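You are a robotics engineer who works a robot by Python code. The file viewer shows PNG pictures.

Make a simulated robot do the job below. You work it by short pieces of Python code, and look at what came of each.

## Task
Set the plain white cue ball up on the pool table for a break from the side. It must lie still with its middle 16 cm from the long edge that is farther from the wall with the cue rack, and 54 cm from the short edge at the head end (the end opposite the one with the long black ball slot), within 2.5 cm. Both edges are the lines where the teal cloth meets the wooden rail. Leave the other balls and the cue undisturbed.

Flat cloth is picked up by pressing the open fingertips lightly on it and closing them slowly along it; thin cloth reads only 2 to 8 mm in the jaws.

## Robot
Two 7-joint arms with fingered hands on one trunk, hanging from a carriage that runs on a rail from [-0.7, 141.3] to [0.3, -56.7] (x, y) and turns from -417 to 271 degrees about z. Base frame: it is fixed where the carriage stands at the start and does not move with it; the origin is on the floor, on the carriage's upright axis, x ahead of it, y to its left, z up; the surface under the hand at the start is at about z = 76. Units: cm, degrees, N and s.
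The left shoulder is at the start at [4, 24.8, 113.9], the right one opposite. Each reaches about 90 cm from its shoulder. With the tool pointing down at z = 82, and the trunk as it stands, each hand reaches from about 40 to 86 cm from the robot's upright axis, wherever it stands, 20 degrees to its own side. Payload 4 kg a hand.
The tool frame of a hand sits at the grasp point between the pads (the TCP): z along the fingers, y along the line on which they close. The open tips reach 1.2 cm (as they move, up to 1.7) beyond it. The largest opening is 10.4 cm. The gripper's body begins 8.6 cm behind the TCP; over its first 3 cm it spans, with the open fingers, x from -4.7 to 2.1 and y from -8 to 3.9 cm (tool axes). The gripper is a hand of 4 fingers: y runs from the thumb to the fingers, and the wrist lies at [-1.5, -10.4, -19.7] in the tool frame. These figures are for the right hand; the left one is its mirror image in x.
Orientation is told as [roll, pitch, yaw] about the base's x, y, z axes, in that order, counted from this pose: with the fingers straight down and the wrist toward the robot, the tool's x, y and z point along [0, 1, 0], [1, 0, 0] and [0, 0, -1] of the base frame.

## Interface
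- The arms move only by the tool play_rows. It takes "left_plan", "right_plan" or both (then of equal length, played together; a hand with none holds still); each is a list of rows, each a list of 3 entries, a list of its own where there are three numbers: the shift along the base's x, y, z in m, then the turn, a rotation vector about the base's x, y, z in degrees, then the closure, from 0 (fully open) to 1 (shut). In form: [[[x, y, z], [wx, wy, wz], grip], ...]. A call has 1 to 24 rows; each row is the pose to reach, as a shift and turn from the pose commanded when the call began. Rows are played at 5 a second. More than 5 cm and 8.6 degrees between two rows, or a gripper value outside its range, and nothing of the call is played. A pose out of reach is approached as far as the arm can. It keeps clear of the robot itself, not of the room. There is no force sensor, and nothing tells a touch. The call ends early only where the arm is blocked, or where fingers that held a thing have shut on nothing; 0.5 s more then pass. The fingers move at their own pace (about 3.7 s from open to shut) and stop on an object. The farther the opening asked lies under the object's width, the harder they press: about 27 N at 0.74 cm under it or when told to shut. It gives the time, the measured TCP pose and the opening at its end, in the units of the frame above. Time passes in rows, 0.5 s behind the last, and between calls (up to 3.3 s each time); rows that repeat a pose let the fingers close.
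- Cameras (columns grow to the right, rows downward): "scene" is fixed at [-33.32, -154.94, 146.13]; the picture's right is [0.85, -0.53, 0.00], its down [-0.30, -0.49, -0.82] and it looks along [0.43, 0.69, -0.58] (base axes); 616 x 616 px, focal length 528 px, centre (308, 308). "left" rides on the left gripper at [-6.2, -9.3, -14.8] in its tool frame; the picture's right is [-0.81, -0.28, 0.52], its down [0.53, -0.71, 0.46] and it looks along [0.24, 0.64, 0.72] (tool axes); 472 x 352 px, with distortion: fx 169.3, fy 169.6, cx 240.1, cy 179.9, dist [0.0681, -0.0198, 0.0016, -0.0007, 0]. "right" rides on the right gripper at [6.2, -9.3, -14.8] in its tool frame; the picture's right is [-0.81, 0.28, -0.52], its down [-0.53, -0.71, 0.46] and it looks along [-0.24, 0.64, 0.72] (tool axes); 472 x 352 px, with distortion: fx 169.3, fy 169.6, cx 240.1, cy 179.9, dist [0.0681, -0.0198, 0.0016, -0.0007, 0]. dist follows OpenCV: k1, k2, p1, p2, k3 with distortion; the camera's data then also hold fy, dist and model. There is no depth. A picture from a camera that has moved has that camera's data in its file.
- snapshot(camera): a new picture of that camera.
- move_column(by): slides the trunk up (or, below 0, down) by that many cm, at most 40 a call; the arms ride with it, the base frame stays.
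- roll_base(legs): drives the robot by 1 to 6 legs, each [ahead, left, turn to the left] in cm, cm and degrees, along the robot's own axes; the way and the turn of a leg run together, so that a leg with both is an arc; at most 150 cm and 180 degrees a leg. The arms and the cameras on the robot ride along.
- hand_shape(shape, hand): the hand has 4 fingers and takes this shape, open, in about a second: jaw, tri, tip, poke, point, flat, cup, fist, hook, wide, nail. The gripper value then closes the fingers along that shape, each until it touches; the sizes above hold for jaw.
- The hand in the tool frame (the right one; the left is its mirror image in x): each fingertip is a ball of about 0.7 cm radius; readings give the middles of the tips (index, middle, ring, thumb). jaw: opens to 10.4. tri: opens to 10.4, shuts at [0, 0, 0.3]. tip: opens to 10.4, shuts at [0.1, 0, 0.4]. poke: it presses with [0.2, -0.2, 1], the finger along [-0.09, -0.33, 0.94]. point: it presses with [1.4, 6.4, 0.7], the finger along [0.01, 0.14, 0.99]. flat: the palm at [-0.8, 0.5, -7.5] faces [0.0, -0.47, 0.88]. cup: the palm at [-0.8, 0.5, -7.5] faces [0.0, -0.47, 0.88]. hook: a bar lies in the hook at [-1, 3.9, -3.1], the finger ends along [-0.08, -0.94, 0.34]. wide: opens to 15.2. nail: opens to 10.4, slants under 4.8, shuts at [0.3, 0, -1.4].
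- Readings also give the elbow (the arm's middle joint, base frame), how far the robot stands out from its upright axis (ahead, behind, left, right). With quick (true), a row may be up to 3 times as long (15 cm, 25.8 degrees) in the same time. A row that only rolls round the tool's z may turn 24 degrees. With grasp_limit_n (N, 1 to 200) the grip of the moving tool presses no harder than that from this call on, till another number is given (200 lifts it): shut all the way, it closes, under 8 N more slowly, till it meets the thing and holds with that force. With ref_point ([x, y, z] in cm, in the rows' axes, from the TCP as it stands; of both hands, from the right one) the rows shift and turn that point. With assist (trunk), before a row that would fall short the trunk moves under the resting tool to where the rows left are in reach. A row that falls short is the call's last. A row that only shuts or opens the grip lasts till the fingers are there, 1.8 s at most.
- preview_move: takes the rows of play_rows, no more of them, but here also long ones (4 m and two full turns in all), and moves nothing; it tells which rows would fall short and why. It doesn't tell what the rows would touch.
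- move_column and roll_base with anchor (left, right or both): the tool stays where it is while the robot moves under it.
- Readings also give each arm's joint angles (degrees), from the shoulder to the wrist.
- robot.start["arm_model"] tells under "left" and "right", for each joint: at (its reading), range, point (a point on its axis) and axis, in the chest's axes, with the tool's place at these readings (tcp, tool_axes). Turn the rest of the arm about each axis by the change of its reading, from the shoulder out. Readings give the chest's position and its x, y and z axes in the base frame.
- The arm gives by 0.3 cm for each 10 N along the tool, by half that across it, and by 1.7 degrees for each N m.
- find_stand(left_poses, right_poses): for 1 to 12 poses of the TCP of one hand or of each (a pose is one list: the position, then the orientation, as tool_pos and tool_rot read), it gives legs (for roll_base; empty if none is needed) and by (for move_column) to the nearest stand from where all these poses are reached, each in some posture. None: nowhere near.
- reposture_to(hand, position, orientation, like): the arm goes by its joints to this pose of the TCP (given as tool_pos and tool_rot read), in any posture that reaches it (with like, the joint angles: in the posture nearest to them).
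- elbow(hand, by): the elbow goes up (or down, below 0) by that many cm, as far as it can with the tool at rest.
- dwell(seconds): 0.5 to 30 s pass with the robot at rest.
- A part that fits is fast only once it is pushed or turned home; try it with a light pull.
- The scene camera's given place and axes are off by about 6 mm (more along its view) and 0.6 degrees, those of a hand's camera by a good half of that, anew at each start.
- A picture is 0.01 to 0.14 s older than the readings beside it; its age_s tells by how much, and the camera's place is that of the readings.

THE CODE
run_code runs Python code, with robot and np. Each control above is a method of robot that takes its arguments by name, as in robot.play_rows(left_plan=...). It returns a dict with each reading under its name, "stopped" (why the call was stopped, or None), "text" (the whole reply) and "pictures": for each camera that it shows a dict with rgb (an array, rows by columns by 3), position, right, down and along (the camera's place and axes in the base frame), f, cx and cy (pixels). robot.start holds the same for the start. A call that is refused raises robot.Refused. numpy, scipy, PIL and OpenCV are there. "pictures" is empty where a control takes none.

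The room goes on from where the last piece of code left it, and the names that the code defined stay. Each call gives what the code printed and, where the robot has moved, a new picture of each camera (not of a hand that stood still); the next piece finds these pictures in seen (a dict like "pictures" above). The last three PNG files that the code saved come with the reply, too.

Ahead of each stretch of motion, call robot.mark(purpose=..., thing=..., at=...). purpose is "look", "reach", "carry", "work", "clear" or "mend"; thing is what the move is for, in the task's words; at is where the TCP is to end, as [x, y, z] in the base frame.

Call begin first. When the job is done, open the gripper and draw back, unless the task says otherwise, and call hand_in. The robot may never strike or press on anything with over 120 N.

Request:
begin()

```text
The code runs in /workdir/runs/start0.
clock: 0.0
left_tool_pos: [55.28, 25.07, 108.27]
left_tool_rot: [0.0, -0.1, 0.0]
left_finger_gap: 10.36
left_shape: jaw
left_fingertips: [[-0.62, 5.77, 0.25], [1.08, 5.86, 0.38], [2.83, 5.99, 0.05], [0.06, -5.89, 0.17]]
left_joint angles: [57.3, 36.7, -23.1, 111.5, 44.5, -111.5, 33.4]
left_elbow: [28.21, 43.15, 101.8]
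right_tool_pos: [55.95, -30.35, 107.85]
right_tool_rot: [0.0, 0.0, -0.1]
right_finger_gap: 10.33
right_shape: jaw
right_fingertips: [[0.58, 5.81, 0.28], [-1.02, 5.96, 0.41], [-2.82, 5.84, -0.04], [0.02, -5.91, 0.26]]
right_joint angles: [58.8, 49.5, -27.1, 109.2, 54.6, -102.0, 32.8]
right_elbow: [24.29, -48.67, 104.67]
trunk travel left (down, up): [-42.1, 34.2]
robot x, y, heading: [-0.1, 0.1, 0.0]
stands out: [63.5, 9.4, 51.4, 56.9]
chest position: [-0.02, 0.03, 113.81]
chest axes: [[1.0, 0.0, 0.0], [0.0, 1.0, 0.0], [0.0, 0.0, 1.0]]
at 0 s; pictures: scene, right, left
```

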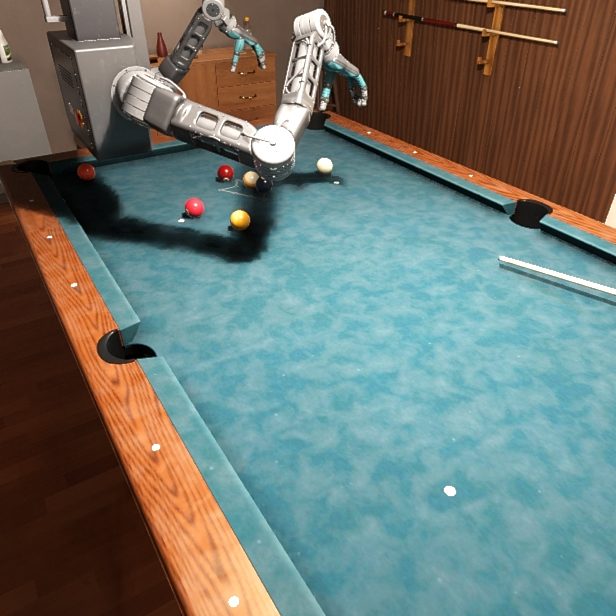

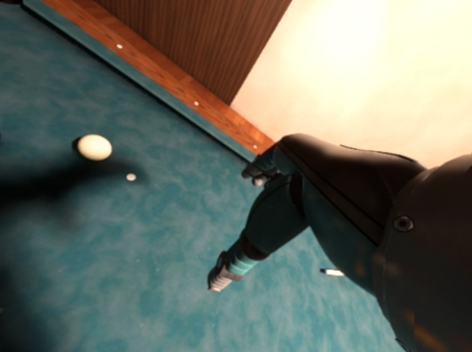

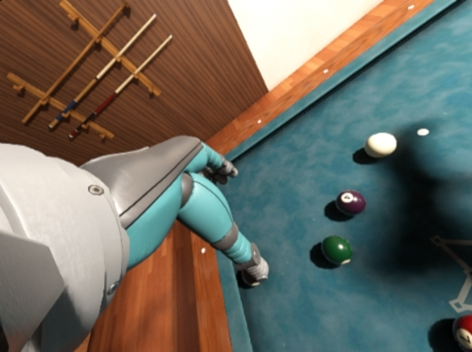

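```python
import numpy as np, cv2
from PIL import Image
S=robot.start
print(S.keys())
for k,v in S['pictures'].items():
    print(k,{a:b for a,b in v.items() if a!='rgb'})
print(S['arm_model'])
def save(p,name,s=2,box=None):
    im=Image.fromarray(np.asarray(p['rgb']).astype('uint8'))
    if box: im=im.crop(box)
    im.resize((int(im.width*s),int(im.height*s)),Image.BICUBIC).save(name)
P0=S['pictures']
save(P0['scene'],'s.png',2);save(P0['left'],'l.png',3);save(P0['right'],'r.png',3)
```

```text
dict_keys(['stopped', 'text', 'clock', 'left_tool_pos', 'left_tool_rot', 'left_finger_gap', 'left_shape', 'left_fingertips', 'left_joint angles', 'left_elbow', 'right_tool_pos', 'right_tool_rot', 'right_finger_gap', 'right_shape', 'right_fingertips', 'right_joint angles', 'right_elbow', 'trunk travel left (down, up)', 'robot x, y, heading', 'stands out', 'chest position', 'chest axes', 'pictures', 'arm_model'])
scene {'position': array([ -33.32, -154.94,  146.13]), 'right': array([ 0.8497, -0.5273,  0.    ]), 'down': array([-0.3045, -0.4907, -0.8164]), 'along': array([ 0.4305,  0.6936, -0.5775]), 'f': 528.3, 'cx': 308.0, 'cy': 308.0, 'age_s': 0.042}
right {'position': array([ 46.76, -24.2 , 122.61]), 'right': array([ 0.2767, -0.8097,  0.5177]), 'down': array([-0.7132, -0.5341, -0.4541]), 'along': array([ 0.6441, -0.2435, -0.7251]), 'f': 169.3, 'cx': 240.1, 'cy': 179.9, 'fy': 169.6, 'dist': array([ 0.0681, -0.0198,  0.0016, -0.0007,  0.    ]), 'model': 'radial', 'age_s': 0.021}
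left {'position': array([ 46.08,  18.96, 122.97]), 'right': array([-0.275 , -0.8101, -0.5179]), 'down': array([-0.7126,  0.5333, -0.4558]), 'along': array([ 0.6455,  0.2437, -0.7238]), 'f': 169.3, 'cx': 240.1, 'cy': 179.9, 'fy': 169.6, 'dist': array([ 0.0681, -0.0198,  0.0016, -0.0007,  0.    ]), 'model': 'radial', 'age_s': 0.037}
{'left': {'at': [57.27, 36.72, -23.1, 111.46, 44.49, -111.52, 33.36], 'range': [[-66.0, 170.0], [-23.0, 147.0], [-147.0, 147.0], [2.0, 144.0], [-164.0, 164.0], [-115.0, 115.0], [-172.0, 172.0]], 'point': [[4.0, 17.65, 0.0], [4.0, 24.83, 0.0], [10.56, 30.65, -4.22], [28.01, 43.26, -12.07], [35.22, 38.87, -4.03], [44.78, 26.64, 14.15], [48.09, 26.64, 9.76]], 'axis': [[0.0, -1.0, 0.0], [0.5407, 0.0, 0.8412], [-0.6743, -0.598, 0.4334], [0.2505, -0.7372, -0.6275], [-0.3998, 0.5115, -0.7606], [-0.4392, -0.8353, -0.3308], [-0.6017, 0.0001, 0.7987]], 'slides': [False, False, False, False, False, False, False], 'tcp': [55.22, 25.14, -5.57], 'tool_axes': [[0.0001, 1.0, 0.0], [1.0, -0.0001, -0.0001], [-0.0001, 0.0, -1.0]]}, 'right': {'at': [58.83, 49.46, -27.11, 109.21, 54.62, -101.97, 32.76], 'range': [[-66.0, 170.0], [-23.0, 147.0], [-147.0, 147.0], [2.0, 144.0], [-164.0, 164.0], [-115.0, 115.0], [-172.0, 172.0]], 'point': [[4.0, -17.65, 0.0], [4.0, -24.83, 0.0], [9.41, -32.22, -3.27], [24.37, -48.57, -9.12], [32.74, -44.52, -2.08], [45.45, -31.86, 13.71], [48.76, -31.86, 9.32]], 'axis': [[0.0, -1.0, 0.0], [-0.5176, 0.0, -0.8556], [0.5562, -0.7599, -0.3364], [-0.3429, -0.5786, 0.74], [0.5319, 0.5297, 0.6606], [0.4327, -0.8407, 0.3257], [0.6018, 0.0003, -0.7987]], 'slides': [False, False, False, False, False, False, False], 'tcp': [55.9, -30.36, -6.01], 'tool_axes': [[-0.0006, 1.0, -0.0001], [1.0, 0.0006, -0.0001], [-0.0001, -0.0001, -1.0]]}}
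at 0 s; pictures: s.png, l.png, r.png
```

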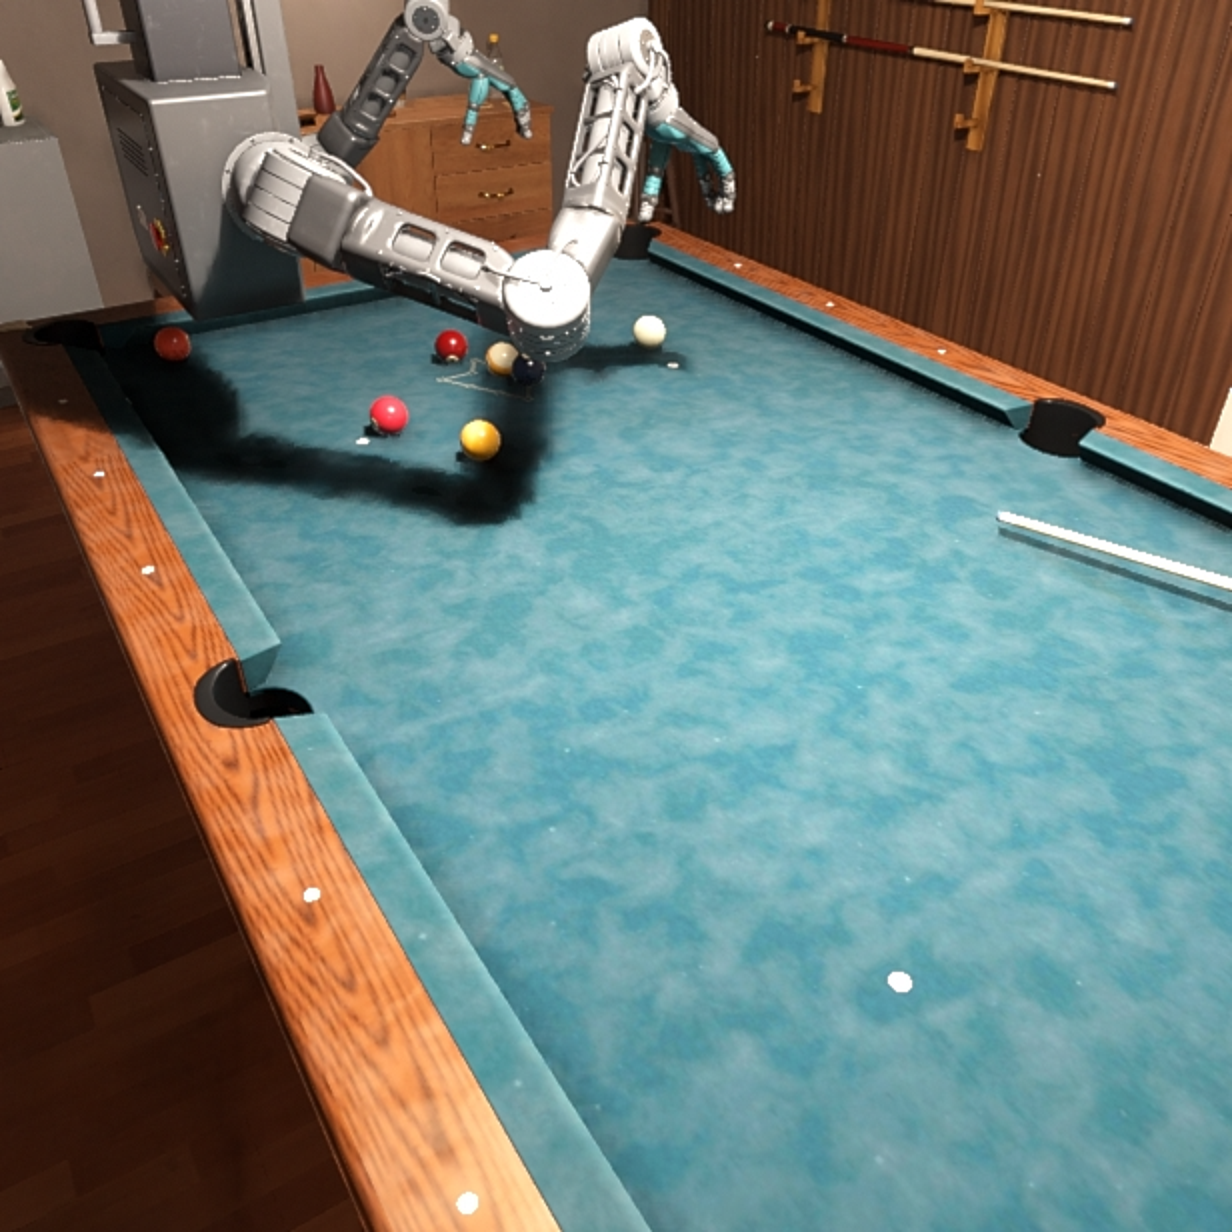

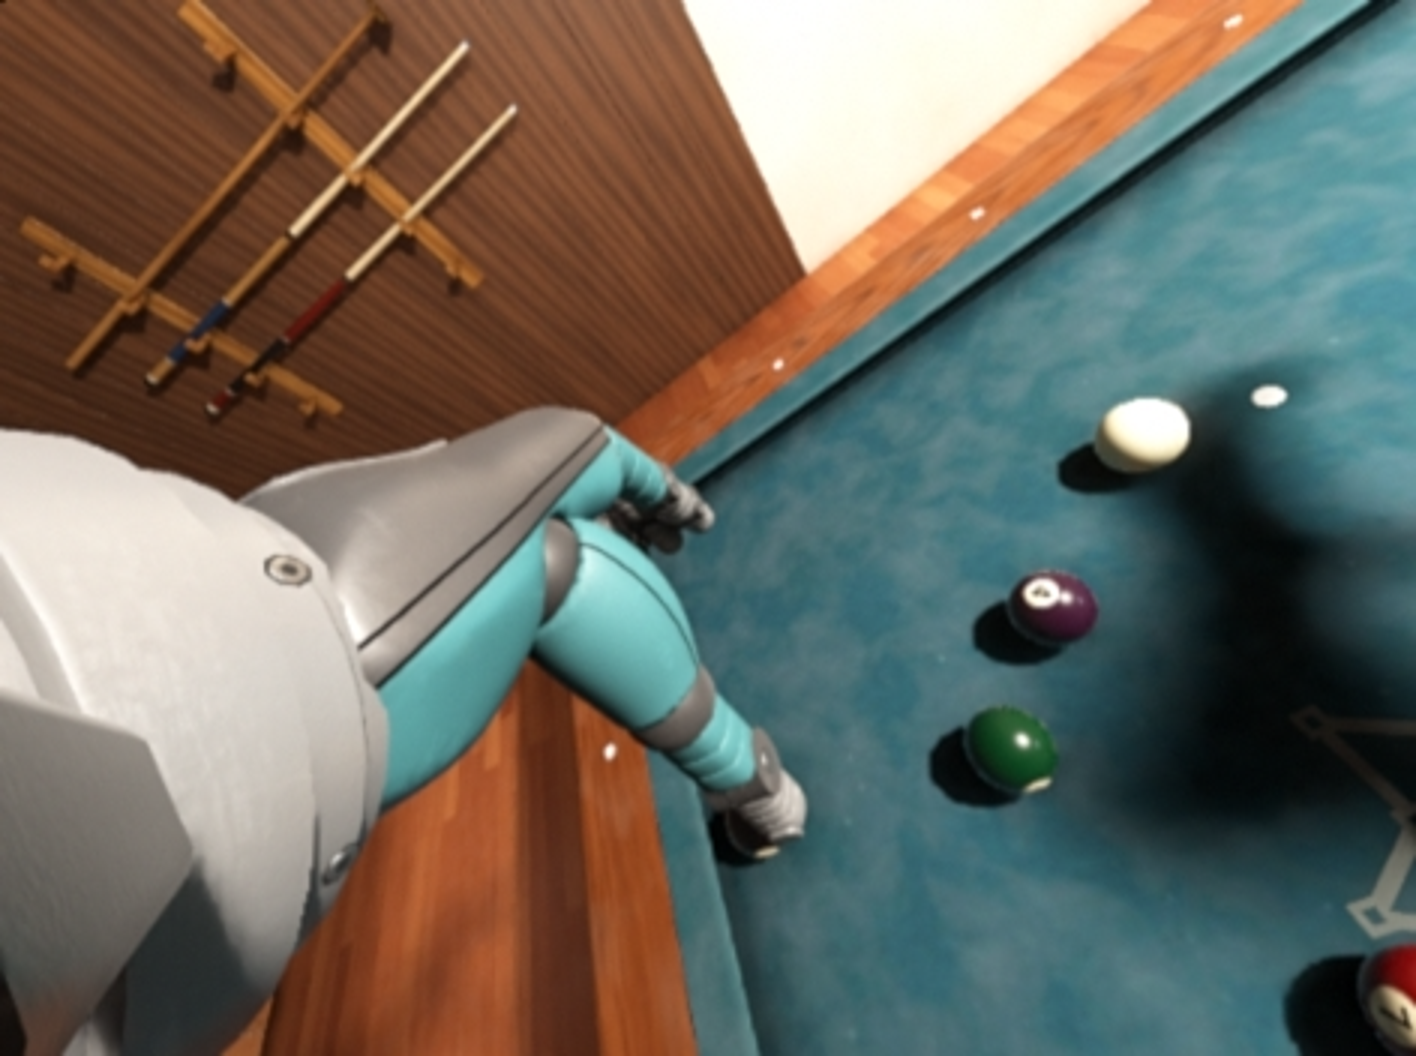

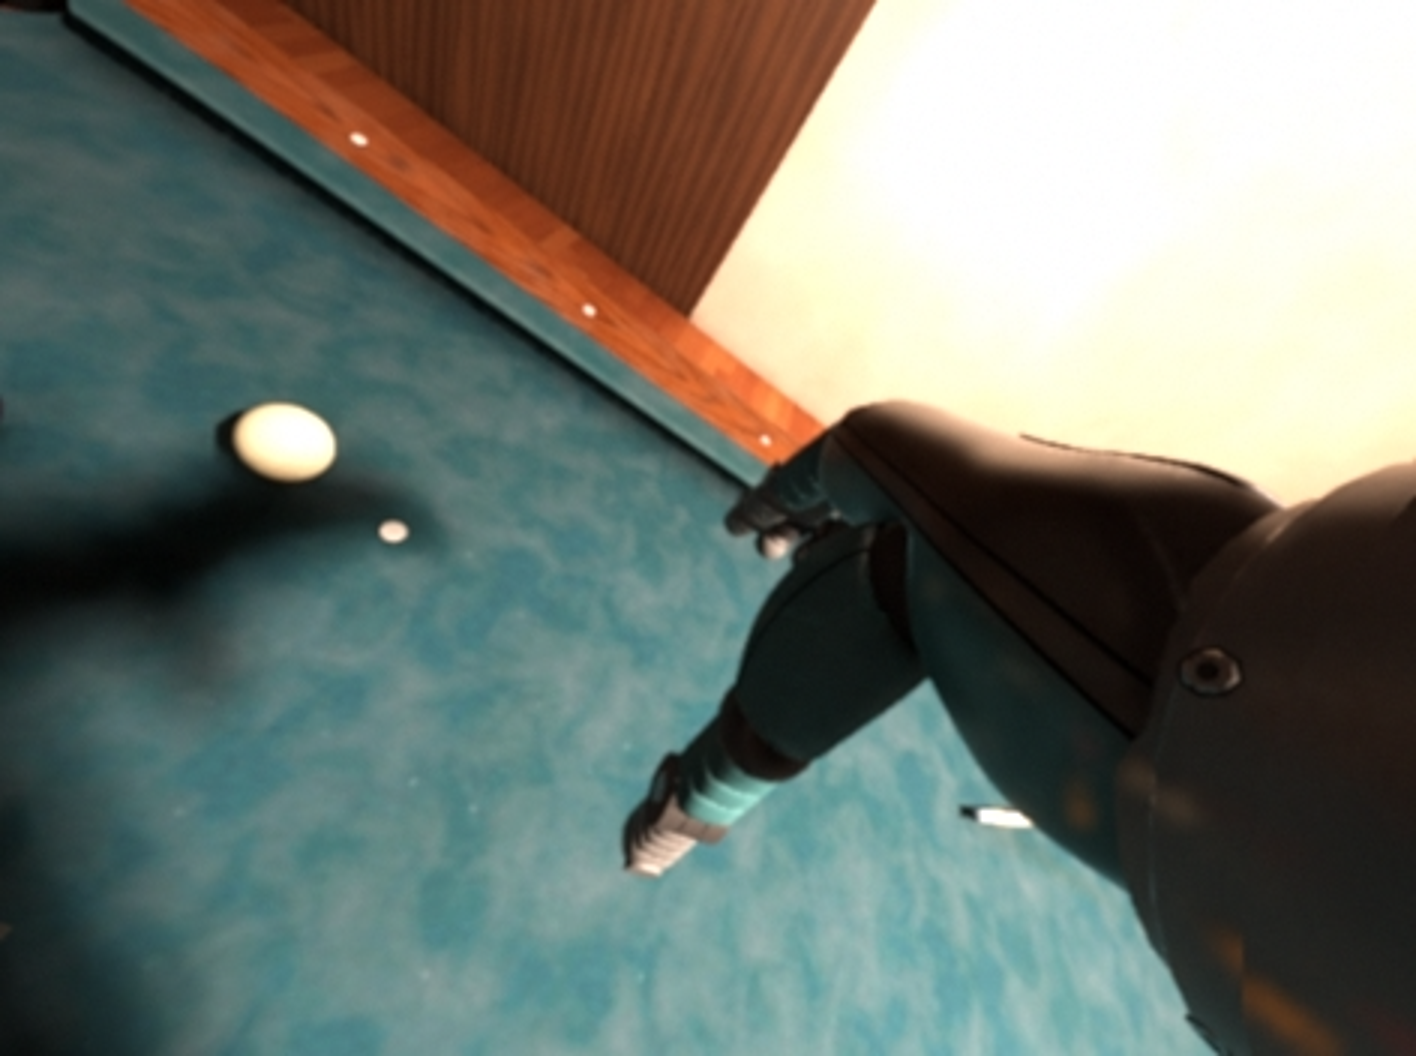

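```python
def ray(p,u,v):
    if 'dist' in p:
        K=np.array([[p['f'],0,p['cx']],[0,p['fy'],p['cy']],[0,0,1]])
        x,y=cv2.undistortPointsIter(np.array([[[u,v]]],float),K,np.array(p['dist']),None,None,(3,100,1e-9))[0,0]
    else:
        x=(u-p['cx'])/p['f'];y=(v-p['cy'])/p['f']
    d=x*np.array(p['right'])+y*np.array(p['down'])+np.array(p['along'])
    return np.array(p['position'],float),d/np.linalg.norm(d)
def onz(p,u,v,z):
    o,d=ray(p,u,v);return o+d*(z-o[2])/d[2]
def tri(*rs):
    A=np.zeros((3,3));b=np.zeros(3)
    for o,d in rs:
        M=np.eye(3)-np.outer(d,d);A+=M;b+=M@o
    X=np.linalg.solve(A,b)
    return X.round(2),[round(float(np.linalg.norm(np.cross(X-o,d))),2) for o,d in rs]
def proj(p,X):
    X=np.atleast_2d(X).astype(float)-p['position']
    c=np.stack([X@p['right'],X@p['down'],X@p['along']],1)
    K=np.array([[p['f'],0,p['cx']],[0,p.get('fy',p['f']),p['cy']],[0,0,1]])
    return cv2.projectPoints(c,np.zeros(3),np.zeros(3),K,np.array(p.get('dist',np.zeros(5)),float))[0][:,0]
s,l,r=P0['scene'],P0['left'],P0['right']
print('ball',tri(ray(s,649.5/2,331/2),ray(l,1142/3,435/3),ray(r,284/3,441/3)))
print('spot',tri(ray(s,673/2,365.5/2),ray(l,1269/3,396/3),ray(r,393/3,531/3)))
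print('d1',tri(ray(s,738/2,265.5/2),ray(l,778/3,364/3),ray(r,359/3,139/3)))
print('d2',tri(ray(s,830/2,304/2),ray(l,977/3,213/3),ray(r,589/3,310/3)))
print('d3',tri(ray(s,941/2,351.5/2),ray(l,1233/3,21/3),ray(r,765/3,440/3)))
for n,uv in dict(a=(63,401),b=(99,474),c=(148,570),d=(311,894),e=(467,1203),edge1=(272,722),edge2=(560,1230),edge3=(240,657),edge4=(68,352),end1=(105,325),end2=(340,283)).items():
    print(n,onz(s,uv[0]/2,uv[1]/2,80).round(1))
for n,uv in dict(sp1=(363,441),sp2=(673,365.5),sp3=(899,981),cue=(1000,530)).items():
    print(n,onz(s,uv[0]/2,uv[1]/2,76).round(1))
for n,uv in dict(orange=(172,344),red=(389,414),yel=(480,439),dred=(451,346),st=(503,358),blk=(527,369)).items():
    print(n,onz(s,uv[0]/2,uv[1]/2,78.9).round(1))
for n,uv in dict(pur=(1052,607),gr=(1011,750),x=(755,830)).items():
    print(n,onz(l,uv[0]/3,uv[1]/3,78.9).round(1))
for n,uv in dict(dia=(610,751),e1=(647,760),e2=(695,1050),o1=(575,720),o2=(603,1050),o3=(520,720),o4=(525,1050)).items():
    print(n,onz(l,uv[0]/3,uv[1]/3,80).round(1))
save(s,'s.png',5,(0,100,280,280))
```

```text
ball (array([69.22, -2.39, 78.88]), [0.73, 0.63, 0.27])
spot (array([ 68.4 , -11.46,  75.72]), [0.88, 0.73, 0.39])
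d1 (array([103.56,  16.85,  80.34]), [0.92, 0.6, 0.48])
d2 (array([103.95, -10.83,  80.27]), [0.86, 0.56, 0.55])
d3 (array([104.16, -38.61,  80.23]), [0.88, 0.59, 0.65])
a [-25.6  17.   80. ]
b [-25.5 -11.1  80. ]
c [-25.1 -39.2  80. ]
d [-24.5 -95.1  80. ]
e [ -24.2 -123.2   80. ]
edge1 [-21.  -73.1  80. ]
edge2 [ -20.2 -127.5   80. ]
edge3 [-20.7 -61.3  80. ]
edge4 [-21.7  38.   80. ]
end1 [-13.9  48.3  80. ]
end2 [29.6 48.7 80. ]
sp1 [ 10.7 -12.1  76. ]
sp2 [ 66.9 -12.2  76. ]
sp3 [  11.8 -123.7   76. ]
cue [ 71.5 -80.6  76. ]
orange [-5.5 35.7 78.9]
red [ 15.5 -11.3  78.9]
yel [ 23.4 -26.2  78.9]
dred [35.1  9.3 78.9]
st [40.3 -0.3 78.9]
blk [41.5 -6.7 78.9]
pur [61.1 10.9 78.9]
gr [53.7 19.2 78.9]
x [56.1 40.1 78.9]
dia [68.3 53.1 80. ]
e1 [65.4 48.8 80. ]
e2 [45.2 48.9 80. ]
o1 [73.7 57.3 80. ]
o2 [47.2 57.2 80. ]
o3 [77.9 65.8 80. ]
o4 [49.1 65.4 80. ]
at 0 s; pictures: s.png
```

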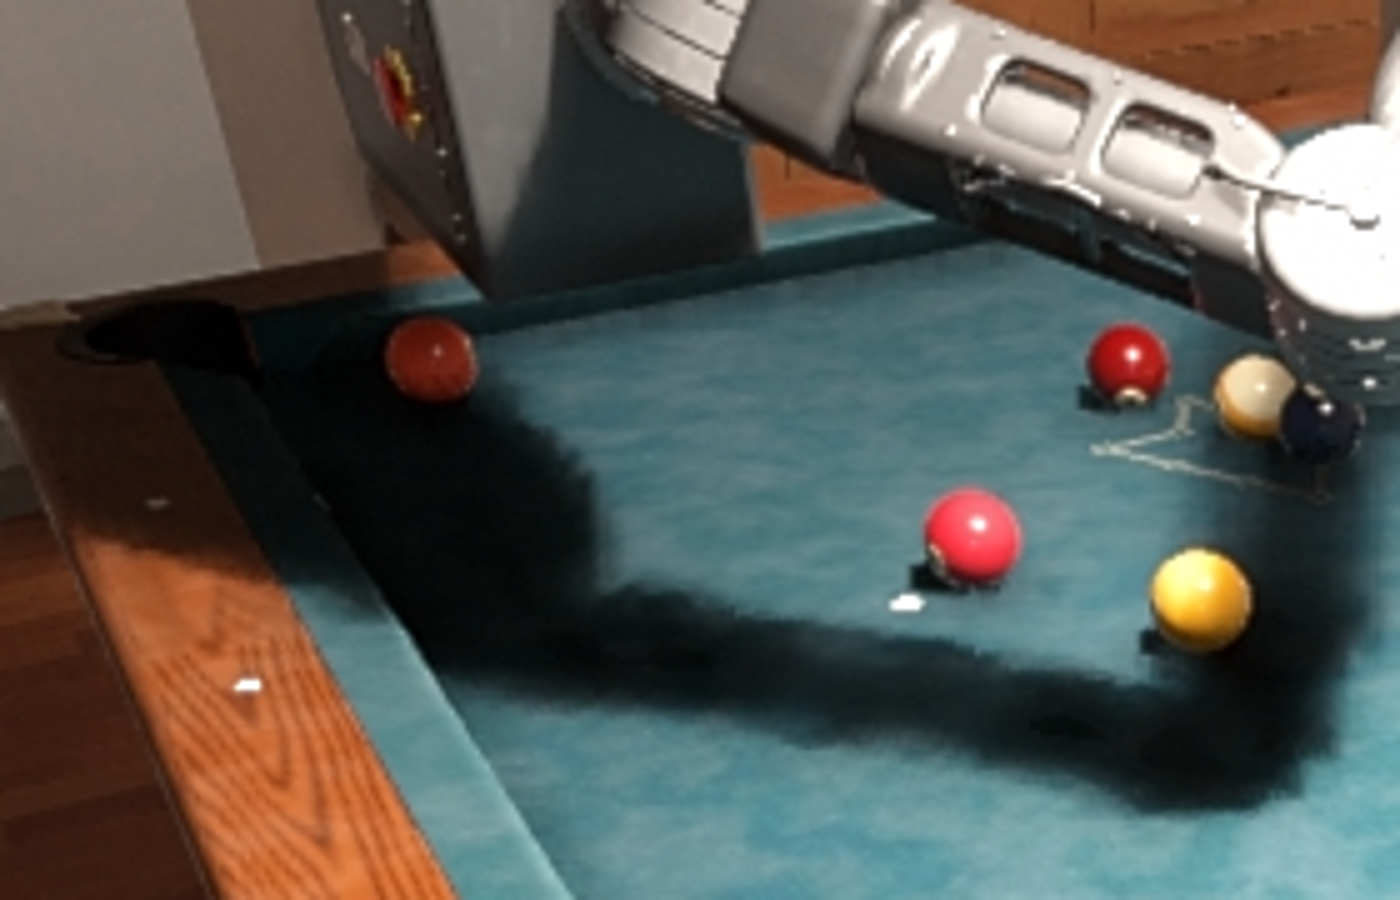

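```python
def ortho(p,z,xr,yr,sc=4,g=1.0):
    xs=np.arange(xr[0],xr[1],1/sc);ys=np.arange(yr[1],yr[0],-1/sc)
    X,Y=np.meshgrid(xs,ys);Pt=np.stack([X.ravel(),Y.ravel(),np.full(X.size,z)],1)
    D=Pt-p['position'];c=np.stack([D@p['right'],D@p['down'],D@p['along']],1)
    x=c[:,0]/c[:,2];y=c[:,1]/c[:,2];r2=x*x+y*y
    k1,k2,p1,p2,_=p.get('dist',np.zeros(5))
    f=1+k1*r2+k2*r2*r2
    u=(x*f+2*p1*x*y+p2*(r2+2*x*x))*p['f']+p['cx'];v=(y*f+p1*(r2+2*y*y)+2*p2*x*y)*p.get('fy',p['f'])+p['cy']
    bad=(c[:,2]<=0)|(r2>3.6);u[bad]=-10;v[bad]=-10
    im=cv2.remap(np.asarray(p['rgb']).astype('uint8'),u.reshape(X.shape).astype('float32'),v.reshape(X.shape).astype('float32'),cv2.INTER_CUBIC)
    return (255*(im/255.)**g).astype('uint8')
Image.fromarray(np.hstack([ortho(p,80,(-40,120),(-200,90),3,0.7) for p in (s,l,r)])).save('o.png')
a=dict(l);a['rgb']=255*(l['rgb']/255.)**0.6
save(a,'l.png',7,(80,190,280,352))
```

```text
at 0 s; pictures: o.png, l.png
```

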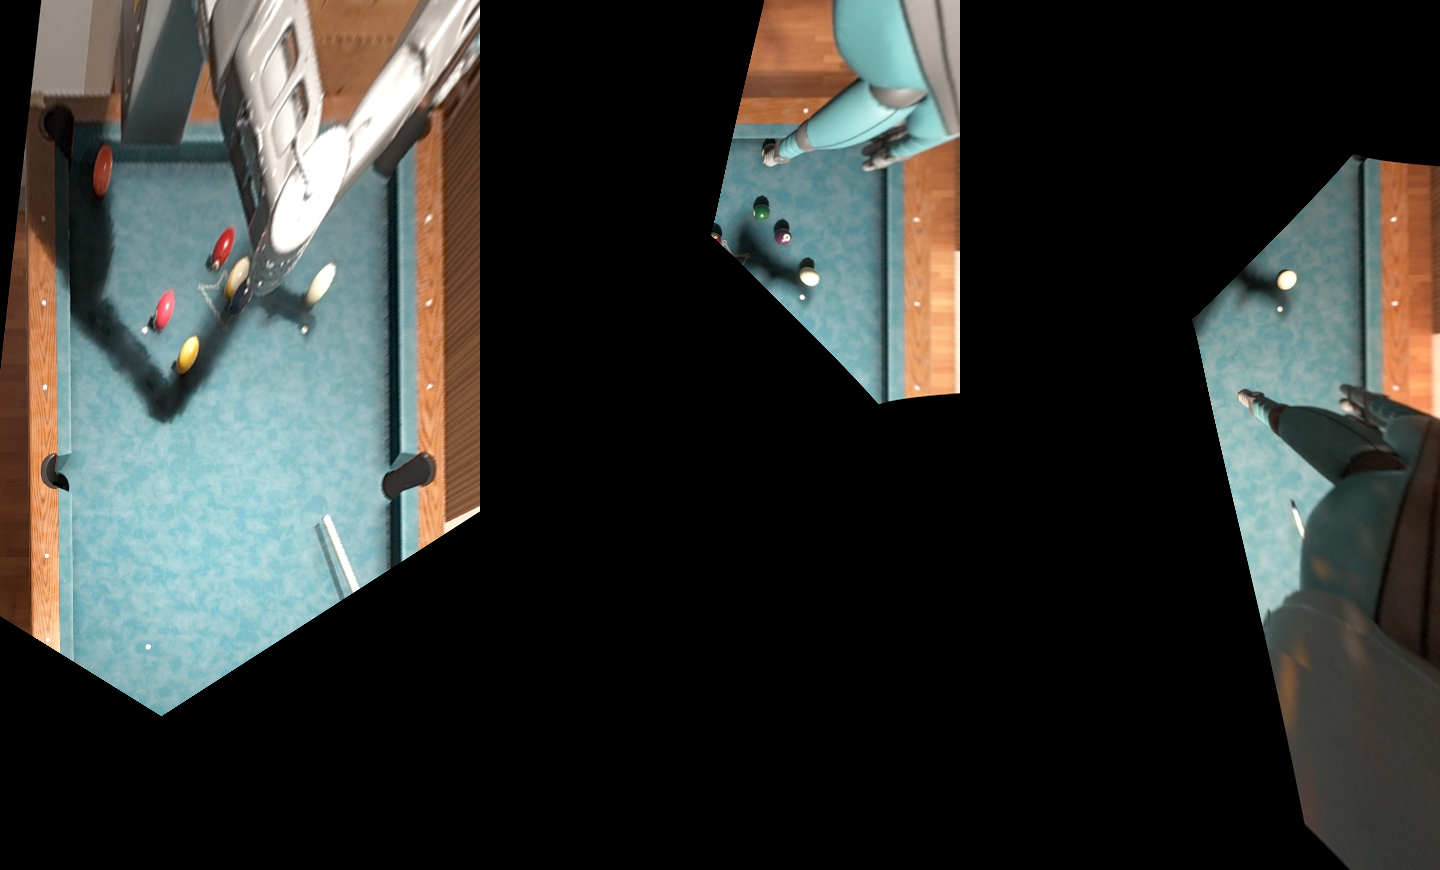

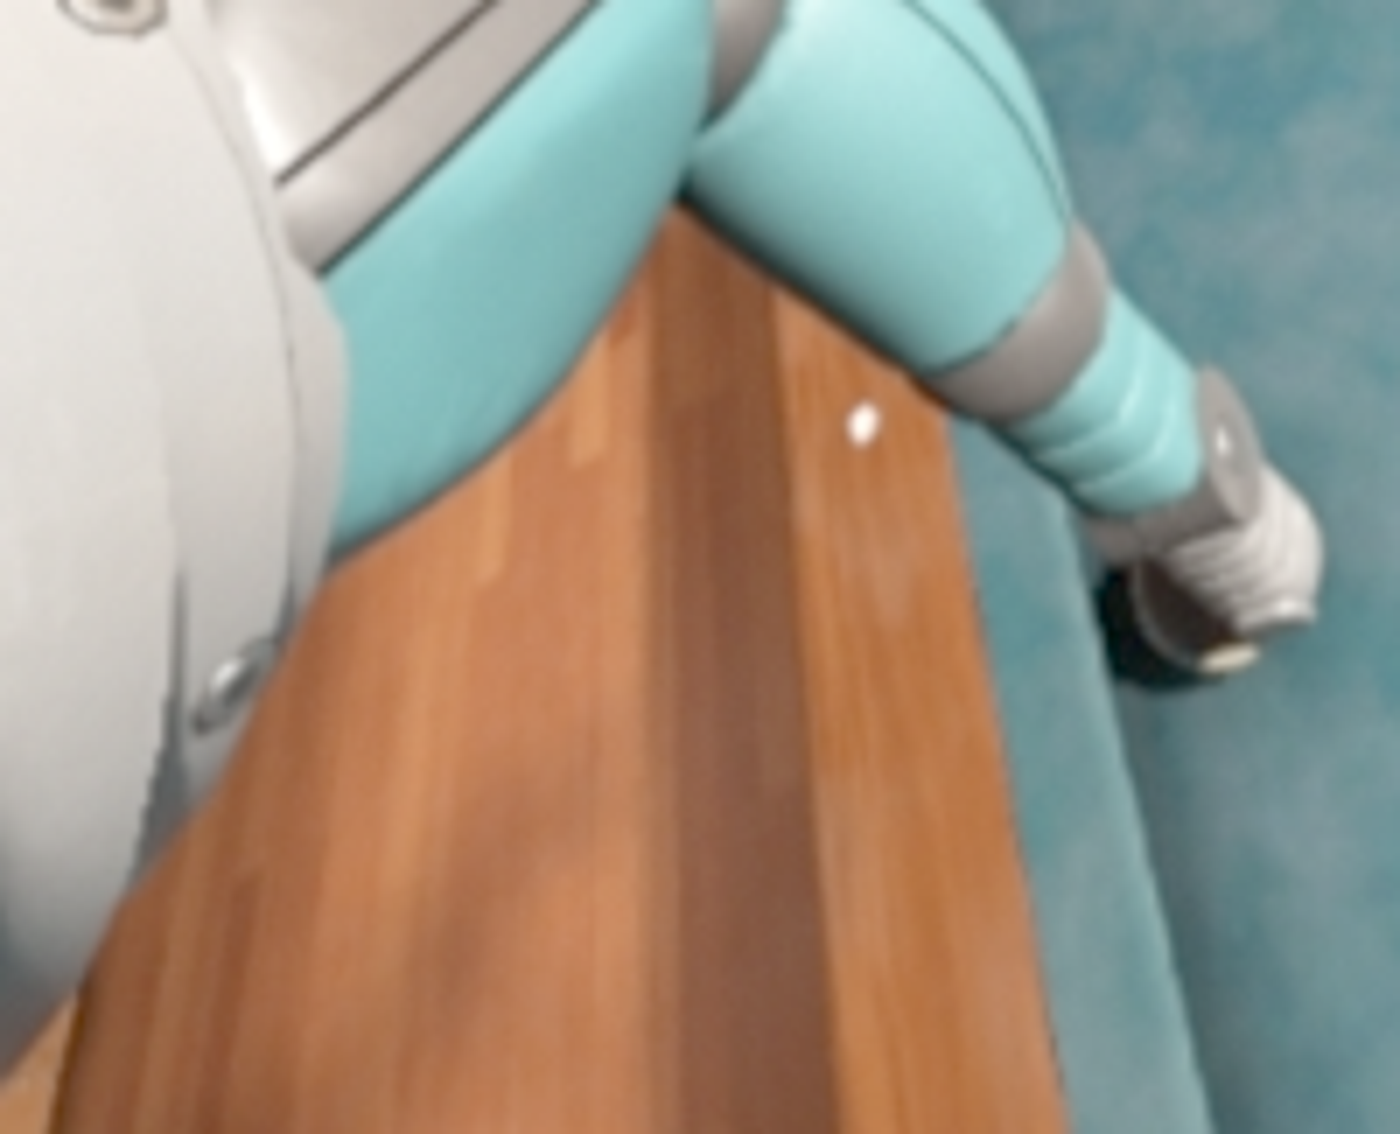

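```python
from scipy.spatial.transform import Rotation as Rot
R0=np.array([[0,1,0],[1,0,0],[0,0,-1.]]).T
def Rtool(rpy): return Rot.from_euler('xyz',rpy,degrees=True).as_matrix()@R0
def camat(h,pos,rpy):
    p=P0[h];Ra=Rtool(S[h+'_tool_rot']);D=Rtool(rpy)@Ra.T
    q=dict(p);q['position']=np.array(pos)+D@(p['position']-np.array(S[h+'_tool_pos']))
    for k in('right','down','along'):q[k]=D@p[k]
    return q
pts=[[15,56,60],[39,56,60],[63,56,60],[39,57,80]]
for pos,rpy in [((28,90,106),(0,0,0)),((28,90,106),(0,0,20)),((25,94,104),(0,0,30)),((22,98,104),(0,0,35)),((25,92,104),(-10,10,35))]:
    c=camat('left',pos,rpy)
    rv=(Rot.from_euler('xyz',rpy,degrees=True)).as_rotvec(degrees=True)
    o=robot.preview_move(left_plan=[[list((np.array(pos)-S['left_tool_pos'])/100),list(rv),0]])
    print(pos,rpy,c['position'].round(),proj(c,pts).round().tolist());print(o['text'])
```

```text
(28, 90, 106) (0, 0, 0) [ 19.  84. 121.] [[518.0, 259.0], [411.0, 174.0], [351.0, 130.0], [424.0, 130.0]]
left hand would fall short: row 1 (row 1: the arm is stretched; short by 1.7 cm and 0.0 degrees; no clear posture reaches the last pose from here; it does with the tool turned by [30.0, 0.0, 0.0] degrees about the base axes; with assist the robot looks for a place from which the rows are in reach)
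left fingertips at the last pose, as now bent (base frame): [[33.7, 89.5, 105.7], [33.8, 91.2, 105.6], [33.9, 92.9, 106.0], [22.0, 90.1, 105.8]]
(28, 90, 106) (0, 0, 20) [ 21.  81. 121.] [[529.0, 327.0], [467.0, 207.0], [415.0, 134.0], [508.0, 164.0]]
every row is in reach
left fingertips at the last pose, as now bent (base frame): [[33.6, 91.5, 105.7], [33.1, 93.1, 105.6], [32.6, 94.8, 106.0], [22.4, 88.1, 105.8]]
(25, 94, 104) (0, 0, 30) [ 20.  84. 119.] [[507.0, 324.0], [521.0, 215.0], [476.0, 125.0], [563.0, 167.0]]
every row is in reach
left fingertips at the last pose, as now bent (base frame): [[30.3, 96.4, 103.7], [29.5, 98.0, 103.6], [28.7, 99.5, 104.0], [19.8, 91.1, 103.8]]
(22, 98, 104) (0, 0, 35) [ 18.  88. 119.] [[428.0, 278.0], [554.0, 217.0], [521.0, 121.0], [446.0, 174.0]]
left hand would fall short: row 1 (row 1: the arm is stretched; short by 2.1 cm and 1.0 degrees; no clear posture reaches the last pose from here; it does with the tool turned by [25.0, 17.0, 0.0] degrees about the base axes; with assist the robot looks for a place from which the rows are in reach)
left fingertips at the last pose, as now bent (base frame): [[27.0, 100.9, 103.7], [26.1, 102.4, 103.6], [25.3, 103.8, 104.0], [17.1, 94.7, 103.8]]
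(25, 92, 104) (-10, 10, 35) [ 22.  86. 121.] [[448.0, 337.0], [432.0, 226.0], [420.0, 148.0], [496.0, 202.0]]
left hand would fall short: row 1 (row 1: the arm is stretched; short by 2.0 cm and 1.0 degrees; no clear posture reaches the last pose from here; it does with the tool turned by [24.0, 17.0, -5.0] degrees about the base axes; with assist the robot looks for a place from which the rows are in reach)
left fingertips at the last pose, as now bent (base frame): [[30.0, 94.8, 102.8], [29.0, 96.2, 102.4], [28.1, 97.7, 102.5], [20.2, 88.7, 104.9]]
at 0 s; pictures: scene
```

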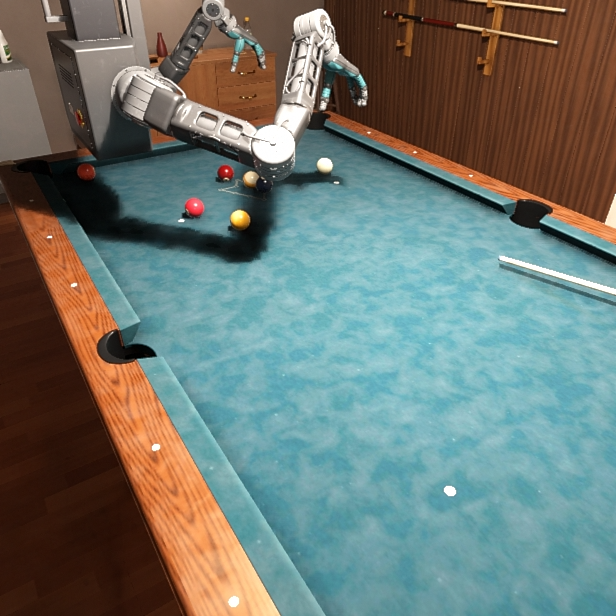

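```python
for pos,rpy in [((28,85,102),(0,0,0)),((27,85,102),(0,8,5)),((26,86,100),(0,8,10))]:
    c=camat('left',pos,rpy)
    rv=(Rot.from_euler('xyz',rpy,degrees=True)).as_rotvec(degrees=True)
    o=robot.preview_move(left_plan=[[list((np.array(pos)-S['left_tool_pos'])/100),list(rv),0]])
    print(pos,rpy,c['position'].round(),proj(c,pts).round().tolist());print(o['text'])
for pos,rpy in [((69.2,-2.4,79),(0,0,0)),((69.2,-2.4,79),(0,0,20)),((69.2,-2.4,79),(0,0,35))]:
    rv=(Rot.from_euler('xyz',rpy,degrees=True)).as_rotvec(degrees=True)
    o=robot.preview_move(right_plan=[[list((np.array(pos)-S['right_tool_pos'])/100),list(rv),0]])
    print(o['text'])
print(o.keys())
```

```text
(28, 85, 102) (0, 0, 0) [ 19.  79. 117.] [[502.0, 268.0], [393.0, 177.0], [337.0, 131.0], [401.0, 132.0]]
every row is in reach
left fingertips at the last pose, as now bent (base frame): [[33.7, 84.5, 101.7], [33.8, 86.2, 101.6], [33.9, 87.9, 102.0], [22.0, 85.1, 101.8]]
(27, 85, 102) (0, 8, 5) [ 21.  78. 118.] [[468.0, 250.0], [385.0, 162.0], [336.0, 111.0], [400.0, 119.0]]
every row is in reach
left fingertips at the last pose, as now bent (base frame): [[32.7, 85.0, 100.9], [32.6, 86.7, 100.8], [32.6, 88.4, 101.2], [21.1, 84.6, 102.6]]
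(26, 86, 100) (0, 8, 10) [ 20.  79. 116.] [[480.0, 257.0], [399.0, 160.0], [352.0, 103.0], [424.0, 111.0]]
every row is in reach
left fingertips at the last pose, as now bent (base frame): [[31.7, 86.5, 98.9], [31.5, 88.2, 98.8], [31.3, 89.9, 99.2], [20.2, 85.1, 100.6]]
every row is in reach
right fingertips at the last pose, as now bent (base frame): [[74.9, -1.8, 78.7], [75.0, -3.5, 78.6], [75.0, -5.2, 79.0], [63.2, -2.4, 78.8]]
every row is in reach
right fingertips at the last pose, as now bent (base frame): [[74.4, 0.1, 78.7], [75.1, -1.4, 78.6], [75.6, -3.0, 79.0], [63.6, -4.4, 78.8]]
every row is in reach
right fingertips at the last pose, as now bent (base frame): [[73.6, 1.4, 78.7], [74.6, 0.1, 78.6], [75.6, -1.3, 79.0], [64.3, -5.8, 78.8]]
dict_keys(['stopped', 'text', 'every row is in reach', 'right fingertips at the last pose, as now bent (base frame)', 'pictures'])
at 0 s; pictures: scene
```

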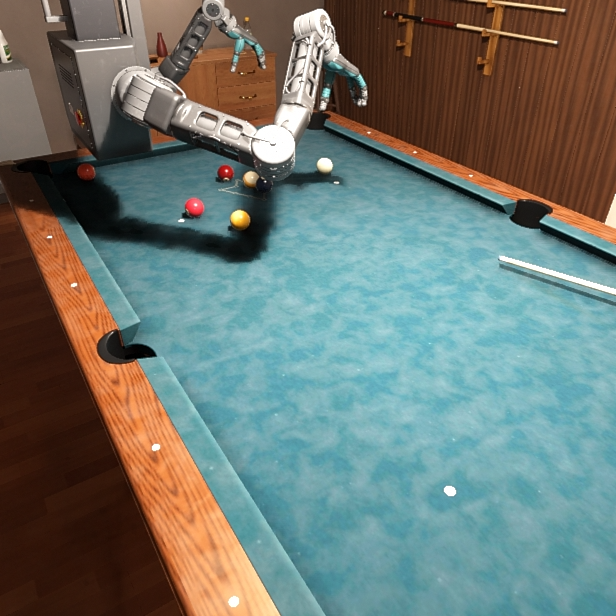

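```python
cur={h:[np.array(S[h+'_tool_pos'],float),np.array([0,0,0.])] for h in('left','right')}
def ease(n):
    t=np.arange(1,n+1)/n
    return 0.5*t+0.5*(3*t*t-2*t**3)
def rows(h,pos,rpy,n,g0,g1=None,ctrl=None):
    p0,e0=cur[h];pos=np.array(pos,float)
    if g1 is None:g1=g0
    rv=(Rot.from_euler('xyz',rpy,degrees=True)*Rot.from_euler('xyz',e0,degrees=True).inv()).as_rotvec(degrees=True)
    c=(p0+pos)/2 if ctrl is None else np.array(ctrl,float)
    return [[[float(v) for v in ((1-t)**2*p0+2*t*(1-t)*c+t*t*pos-p0)/100],[float(v) for v in rv*t],float(g0+(g1-g0)*t)] for t in ease(n)]
def setcur(h,pos,rpy): cur[h]=[np.array(pos,float),np.array(rpy,float)]
pos,rpy=(27,85,102),(0,8,5)
pl=rows('left',pos,rpy,18,0,ctrl=(48,59,107))
pv=robot.preview_move(left_plan=pl);print(pv['text'])
if 'every row is in reach' in pv['text']:
    robot.mark(purpose='look',thing='long black ball slot',at=list(pos))
    o=robot.play_rows(left_plan=pl);setcur('left',pos,rpy);print(o['text'])
    L1=robot.snapshot(camera='left')['pictures']['left'];save(L1,'l.png',3)
```

```text
every row is in reach
left fingertips at the last pose, as now bent (base frame): [[32.7, 85.0, 100.9], [32.6, 86.7, 100.8], [32.6, 88.4, 101.2], [21.1, 84.6, 102.6]]
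clock: 4.1
left_tool_pos: [27.13, 84.95, 102.11]
left_tool_rot: [-0.3, 7.8, 4.9]
left_finger_gap: 10.36
left_shape: jaw
left_fingertips: [[-0.62, 5.77, 0.25], [1.08, 5.86, 0.38], [2.83, 5.99, 0.05], [0.06, -5.89, 0.17]]
left_joint angles: [1.4, 75.1, 57.0, 51.5, 60.0, -101.2, -48.0]
left_elbow: [5.67, 56.84, 108.33]
right_tool_pos: [55.95, -30.35, 107.84]
right_tool_rot: [0.0, 0.0, -0.1]
right_finger_gap: 10.33
right_shape: jaw
right_fingertips: [[0.58, 5.81, 0.28], [-1.02, 5.96, 0.41], [-2.82, 5.84, -0.04], [0.02, -5.91, 0.26]]
right_joint angles: [58.7, 49.5, -27.1, 109.3, 54.6, -101.9, 32.8]
right_elbow: [24.37, -48.89, 104.62]
left joints allow a turn about the tool's z of: [10.0, -120.0]
trunk travel left (down, up): [-42.1, 34.2]
robot x, y, heading: [-0.1, 0.1, 0.0]
stands out: [63.5, 9.4, 91.4, 56.9]
chest position: [-0.02, 0.02, 113.91]
chest axes: [[1.0, 0.0, 0.0], [0.0, 1.0, 0.0], [0.0, 0.0, 1.0]]
at 4 s; pictures: scene, left, l.png
```

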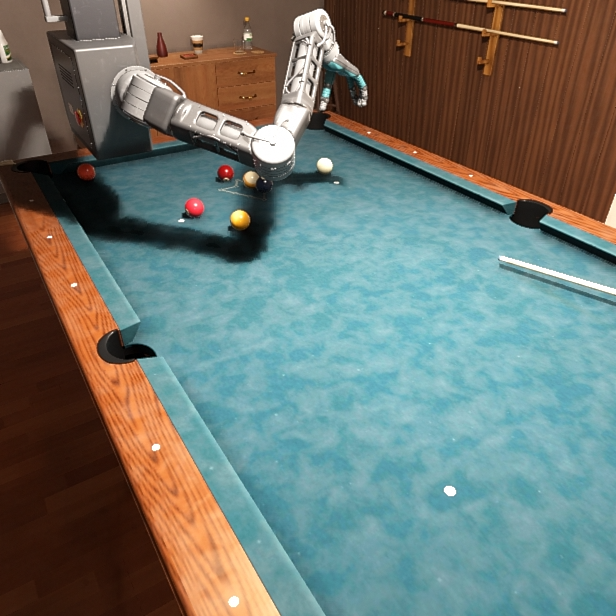

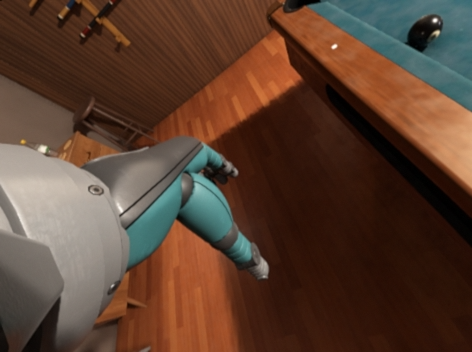

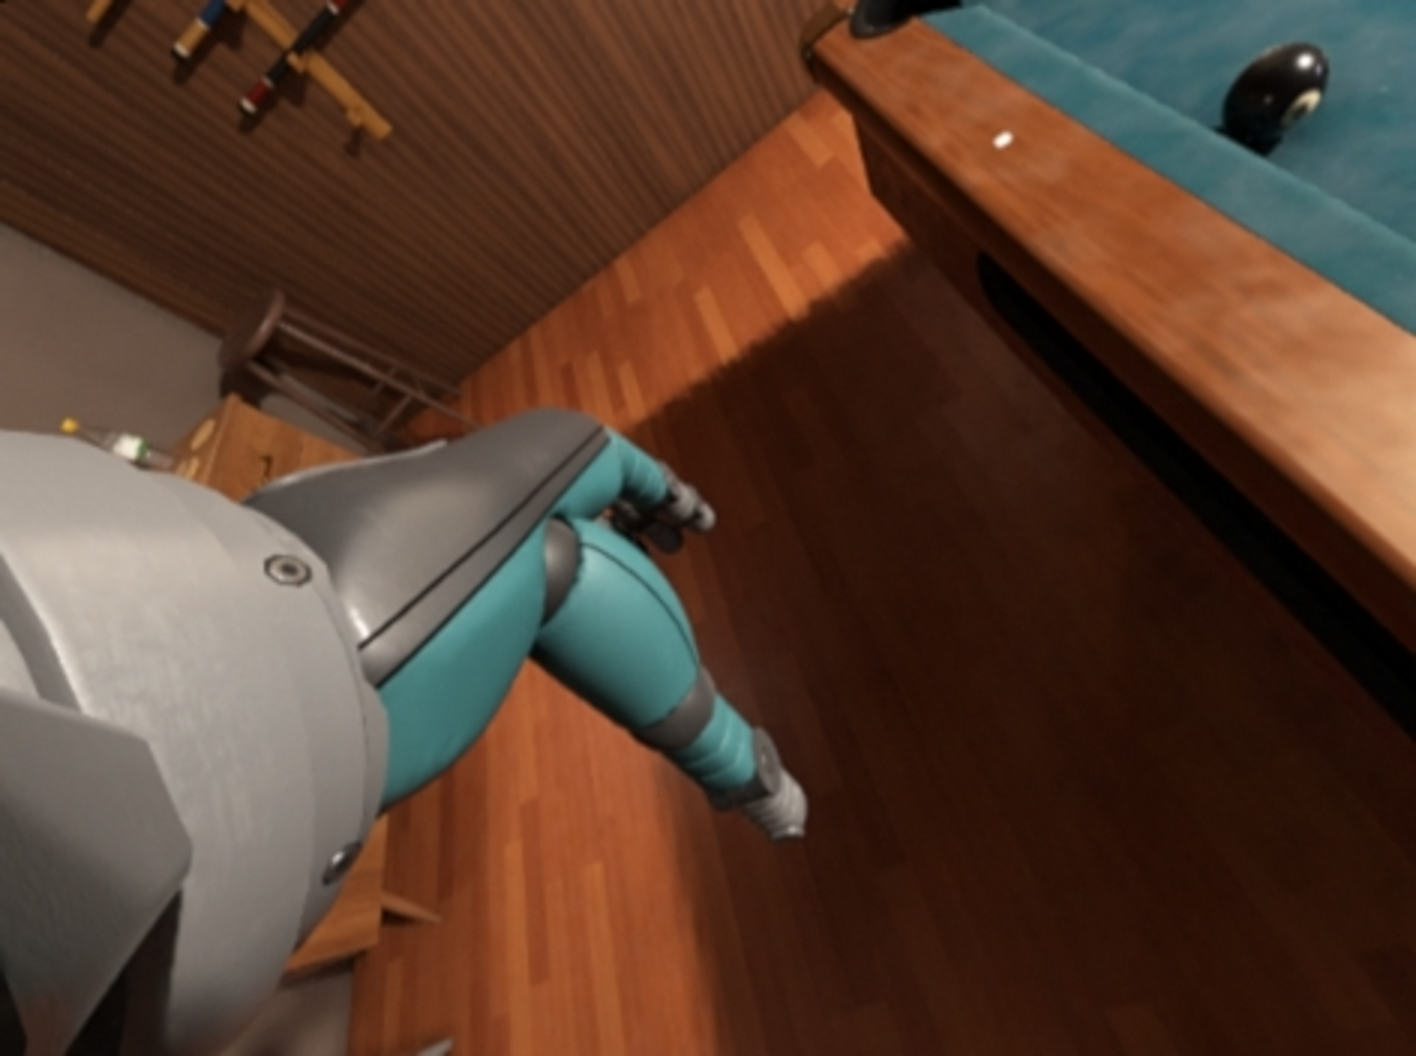

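```python
print(tri(ray(l,1142/3,435/3),ray(r,284/3,441/3)))
rp,rr=(69.0,-2.6,88),(0,0,20)
lp,lr=(53,28,108),(0,0,0)
pr=rows('right',rp,rr,18,0,ctrl=(67,-6,104))
pl=rows('left',lp,lr,18,0,ctrl=(47,59,107))
pv=robot.preview_move(left_plan=pl,right_plan=pr);print(pv['text'])
if 'every row is in reach' in pv['text']:
    robot.mark(purpose='reach',thing='white cue ball',at=[69.2,-2.4,79.0])
    robot.hand_shape(shape='tri',hand='right')
    o=robot.play_rows(left_plan=pl,right_plan=pr);setcur('left',lp,lr);setcur('right',rp,rr);print(o['text'])
    P2={k:robot.snapshot(camera=k)['pictures'][k] for k in('scene','left','right')}
    save(P2['scene'],'s.png',2);save(P2['left'],'l.png',3);save(P2['right'],'r.png',3)
```

```text
(array([69.62, -2.57, 78.84]), [0.3, 0.3])
every row is in reach
left fingertips at the last pose, as now bent (base frame): [[58.7, 27.5, 107.7], [58.8, 29.2, 107.6], [58.9, 30.9, 108.0], [47.0, 28.1, 107.8]]
right fingertips at the last pose, as now bent (base frame): [[74.2, -0.1, 87.7], [74.9, -1.6, 87.6], [75.4, -3.2, 88.0], [63.4, -4.6, 87.8]]
clock: 9.2
left_tool_pos: [53.02, 28.23, 108.24]
left_tool_rot: [0.2, 0.1, 0.2]
left_finger_gap: 10.36
left_shape: jaw
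left_fingertips: [[-0.62, 5.77, 0.25], [1.08, 5.86, 0.38], [2.83, 5.99, 0.05], [0.06, -5.89, 0.17]]
left_joint angles: [59.5, 51.2, -28.7, 115.5, 57.0, -104.1, 38.7]
left_elbow: [24.09, 49.27, 105.3]
right_tool_pos: [68.99, -2.63, 88.06]
right_tool_rot: [0.2, 0.4, 20.1]
right_finger_gap: 10.2
right_shape: tri
right_fingertips: [[0.78, 5.82, 0.38], [-0.91, 5.95, 0.38], [-2.51, -0.7, -5.44], [0.02, -5.99, 0.22]]
right_joint angles: [60.6, 12.0, -51.3, 70.8, 36.7, -72.3, 23.2]
right_elbow: [33.2, -29.4, 99.83]
left joints allow a turn about the tool's z of: [180.0, -150.0]
right joints allow a turn about the tool's z of: [80.0, -70.0]
trunk travel left (down, up): [-42.1, 34.2]
robot x, y, heading: [-0.1, 0.1, 0.0]
stands out: [76.8, 9.4, 57.5, 37.5]
chest position: [0.04, -0.07, 113.86]
chest axes: [[1.0, 0.0, 0.0001], [0.0, 1.0, -0.0001], [-0.0001, 0.0001, 1.0]]
at 9 s; pictures: scene, right, left, s.png, l.png, r.png
```

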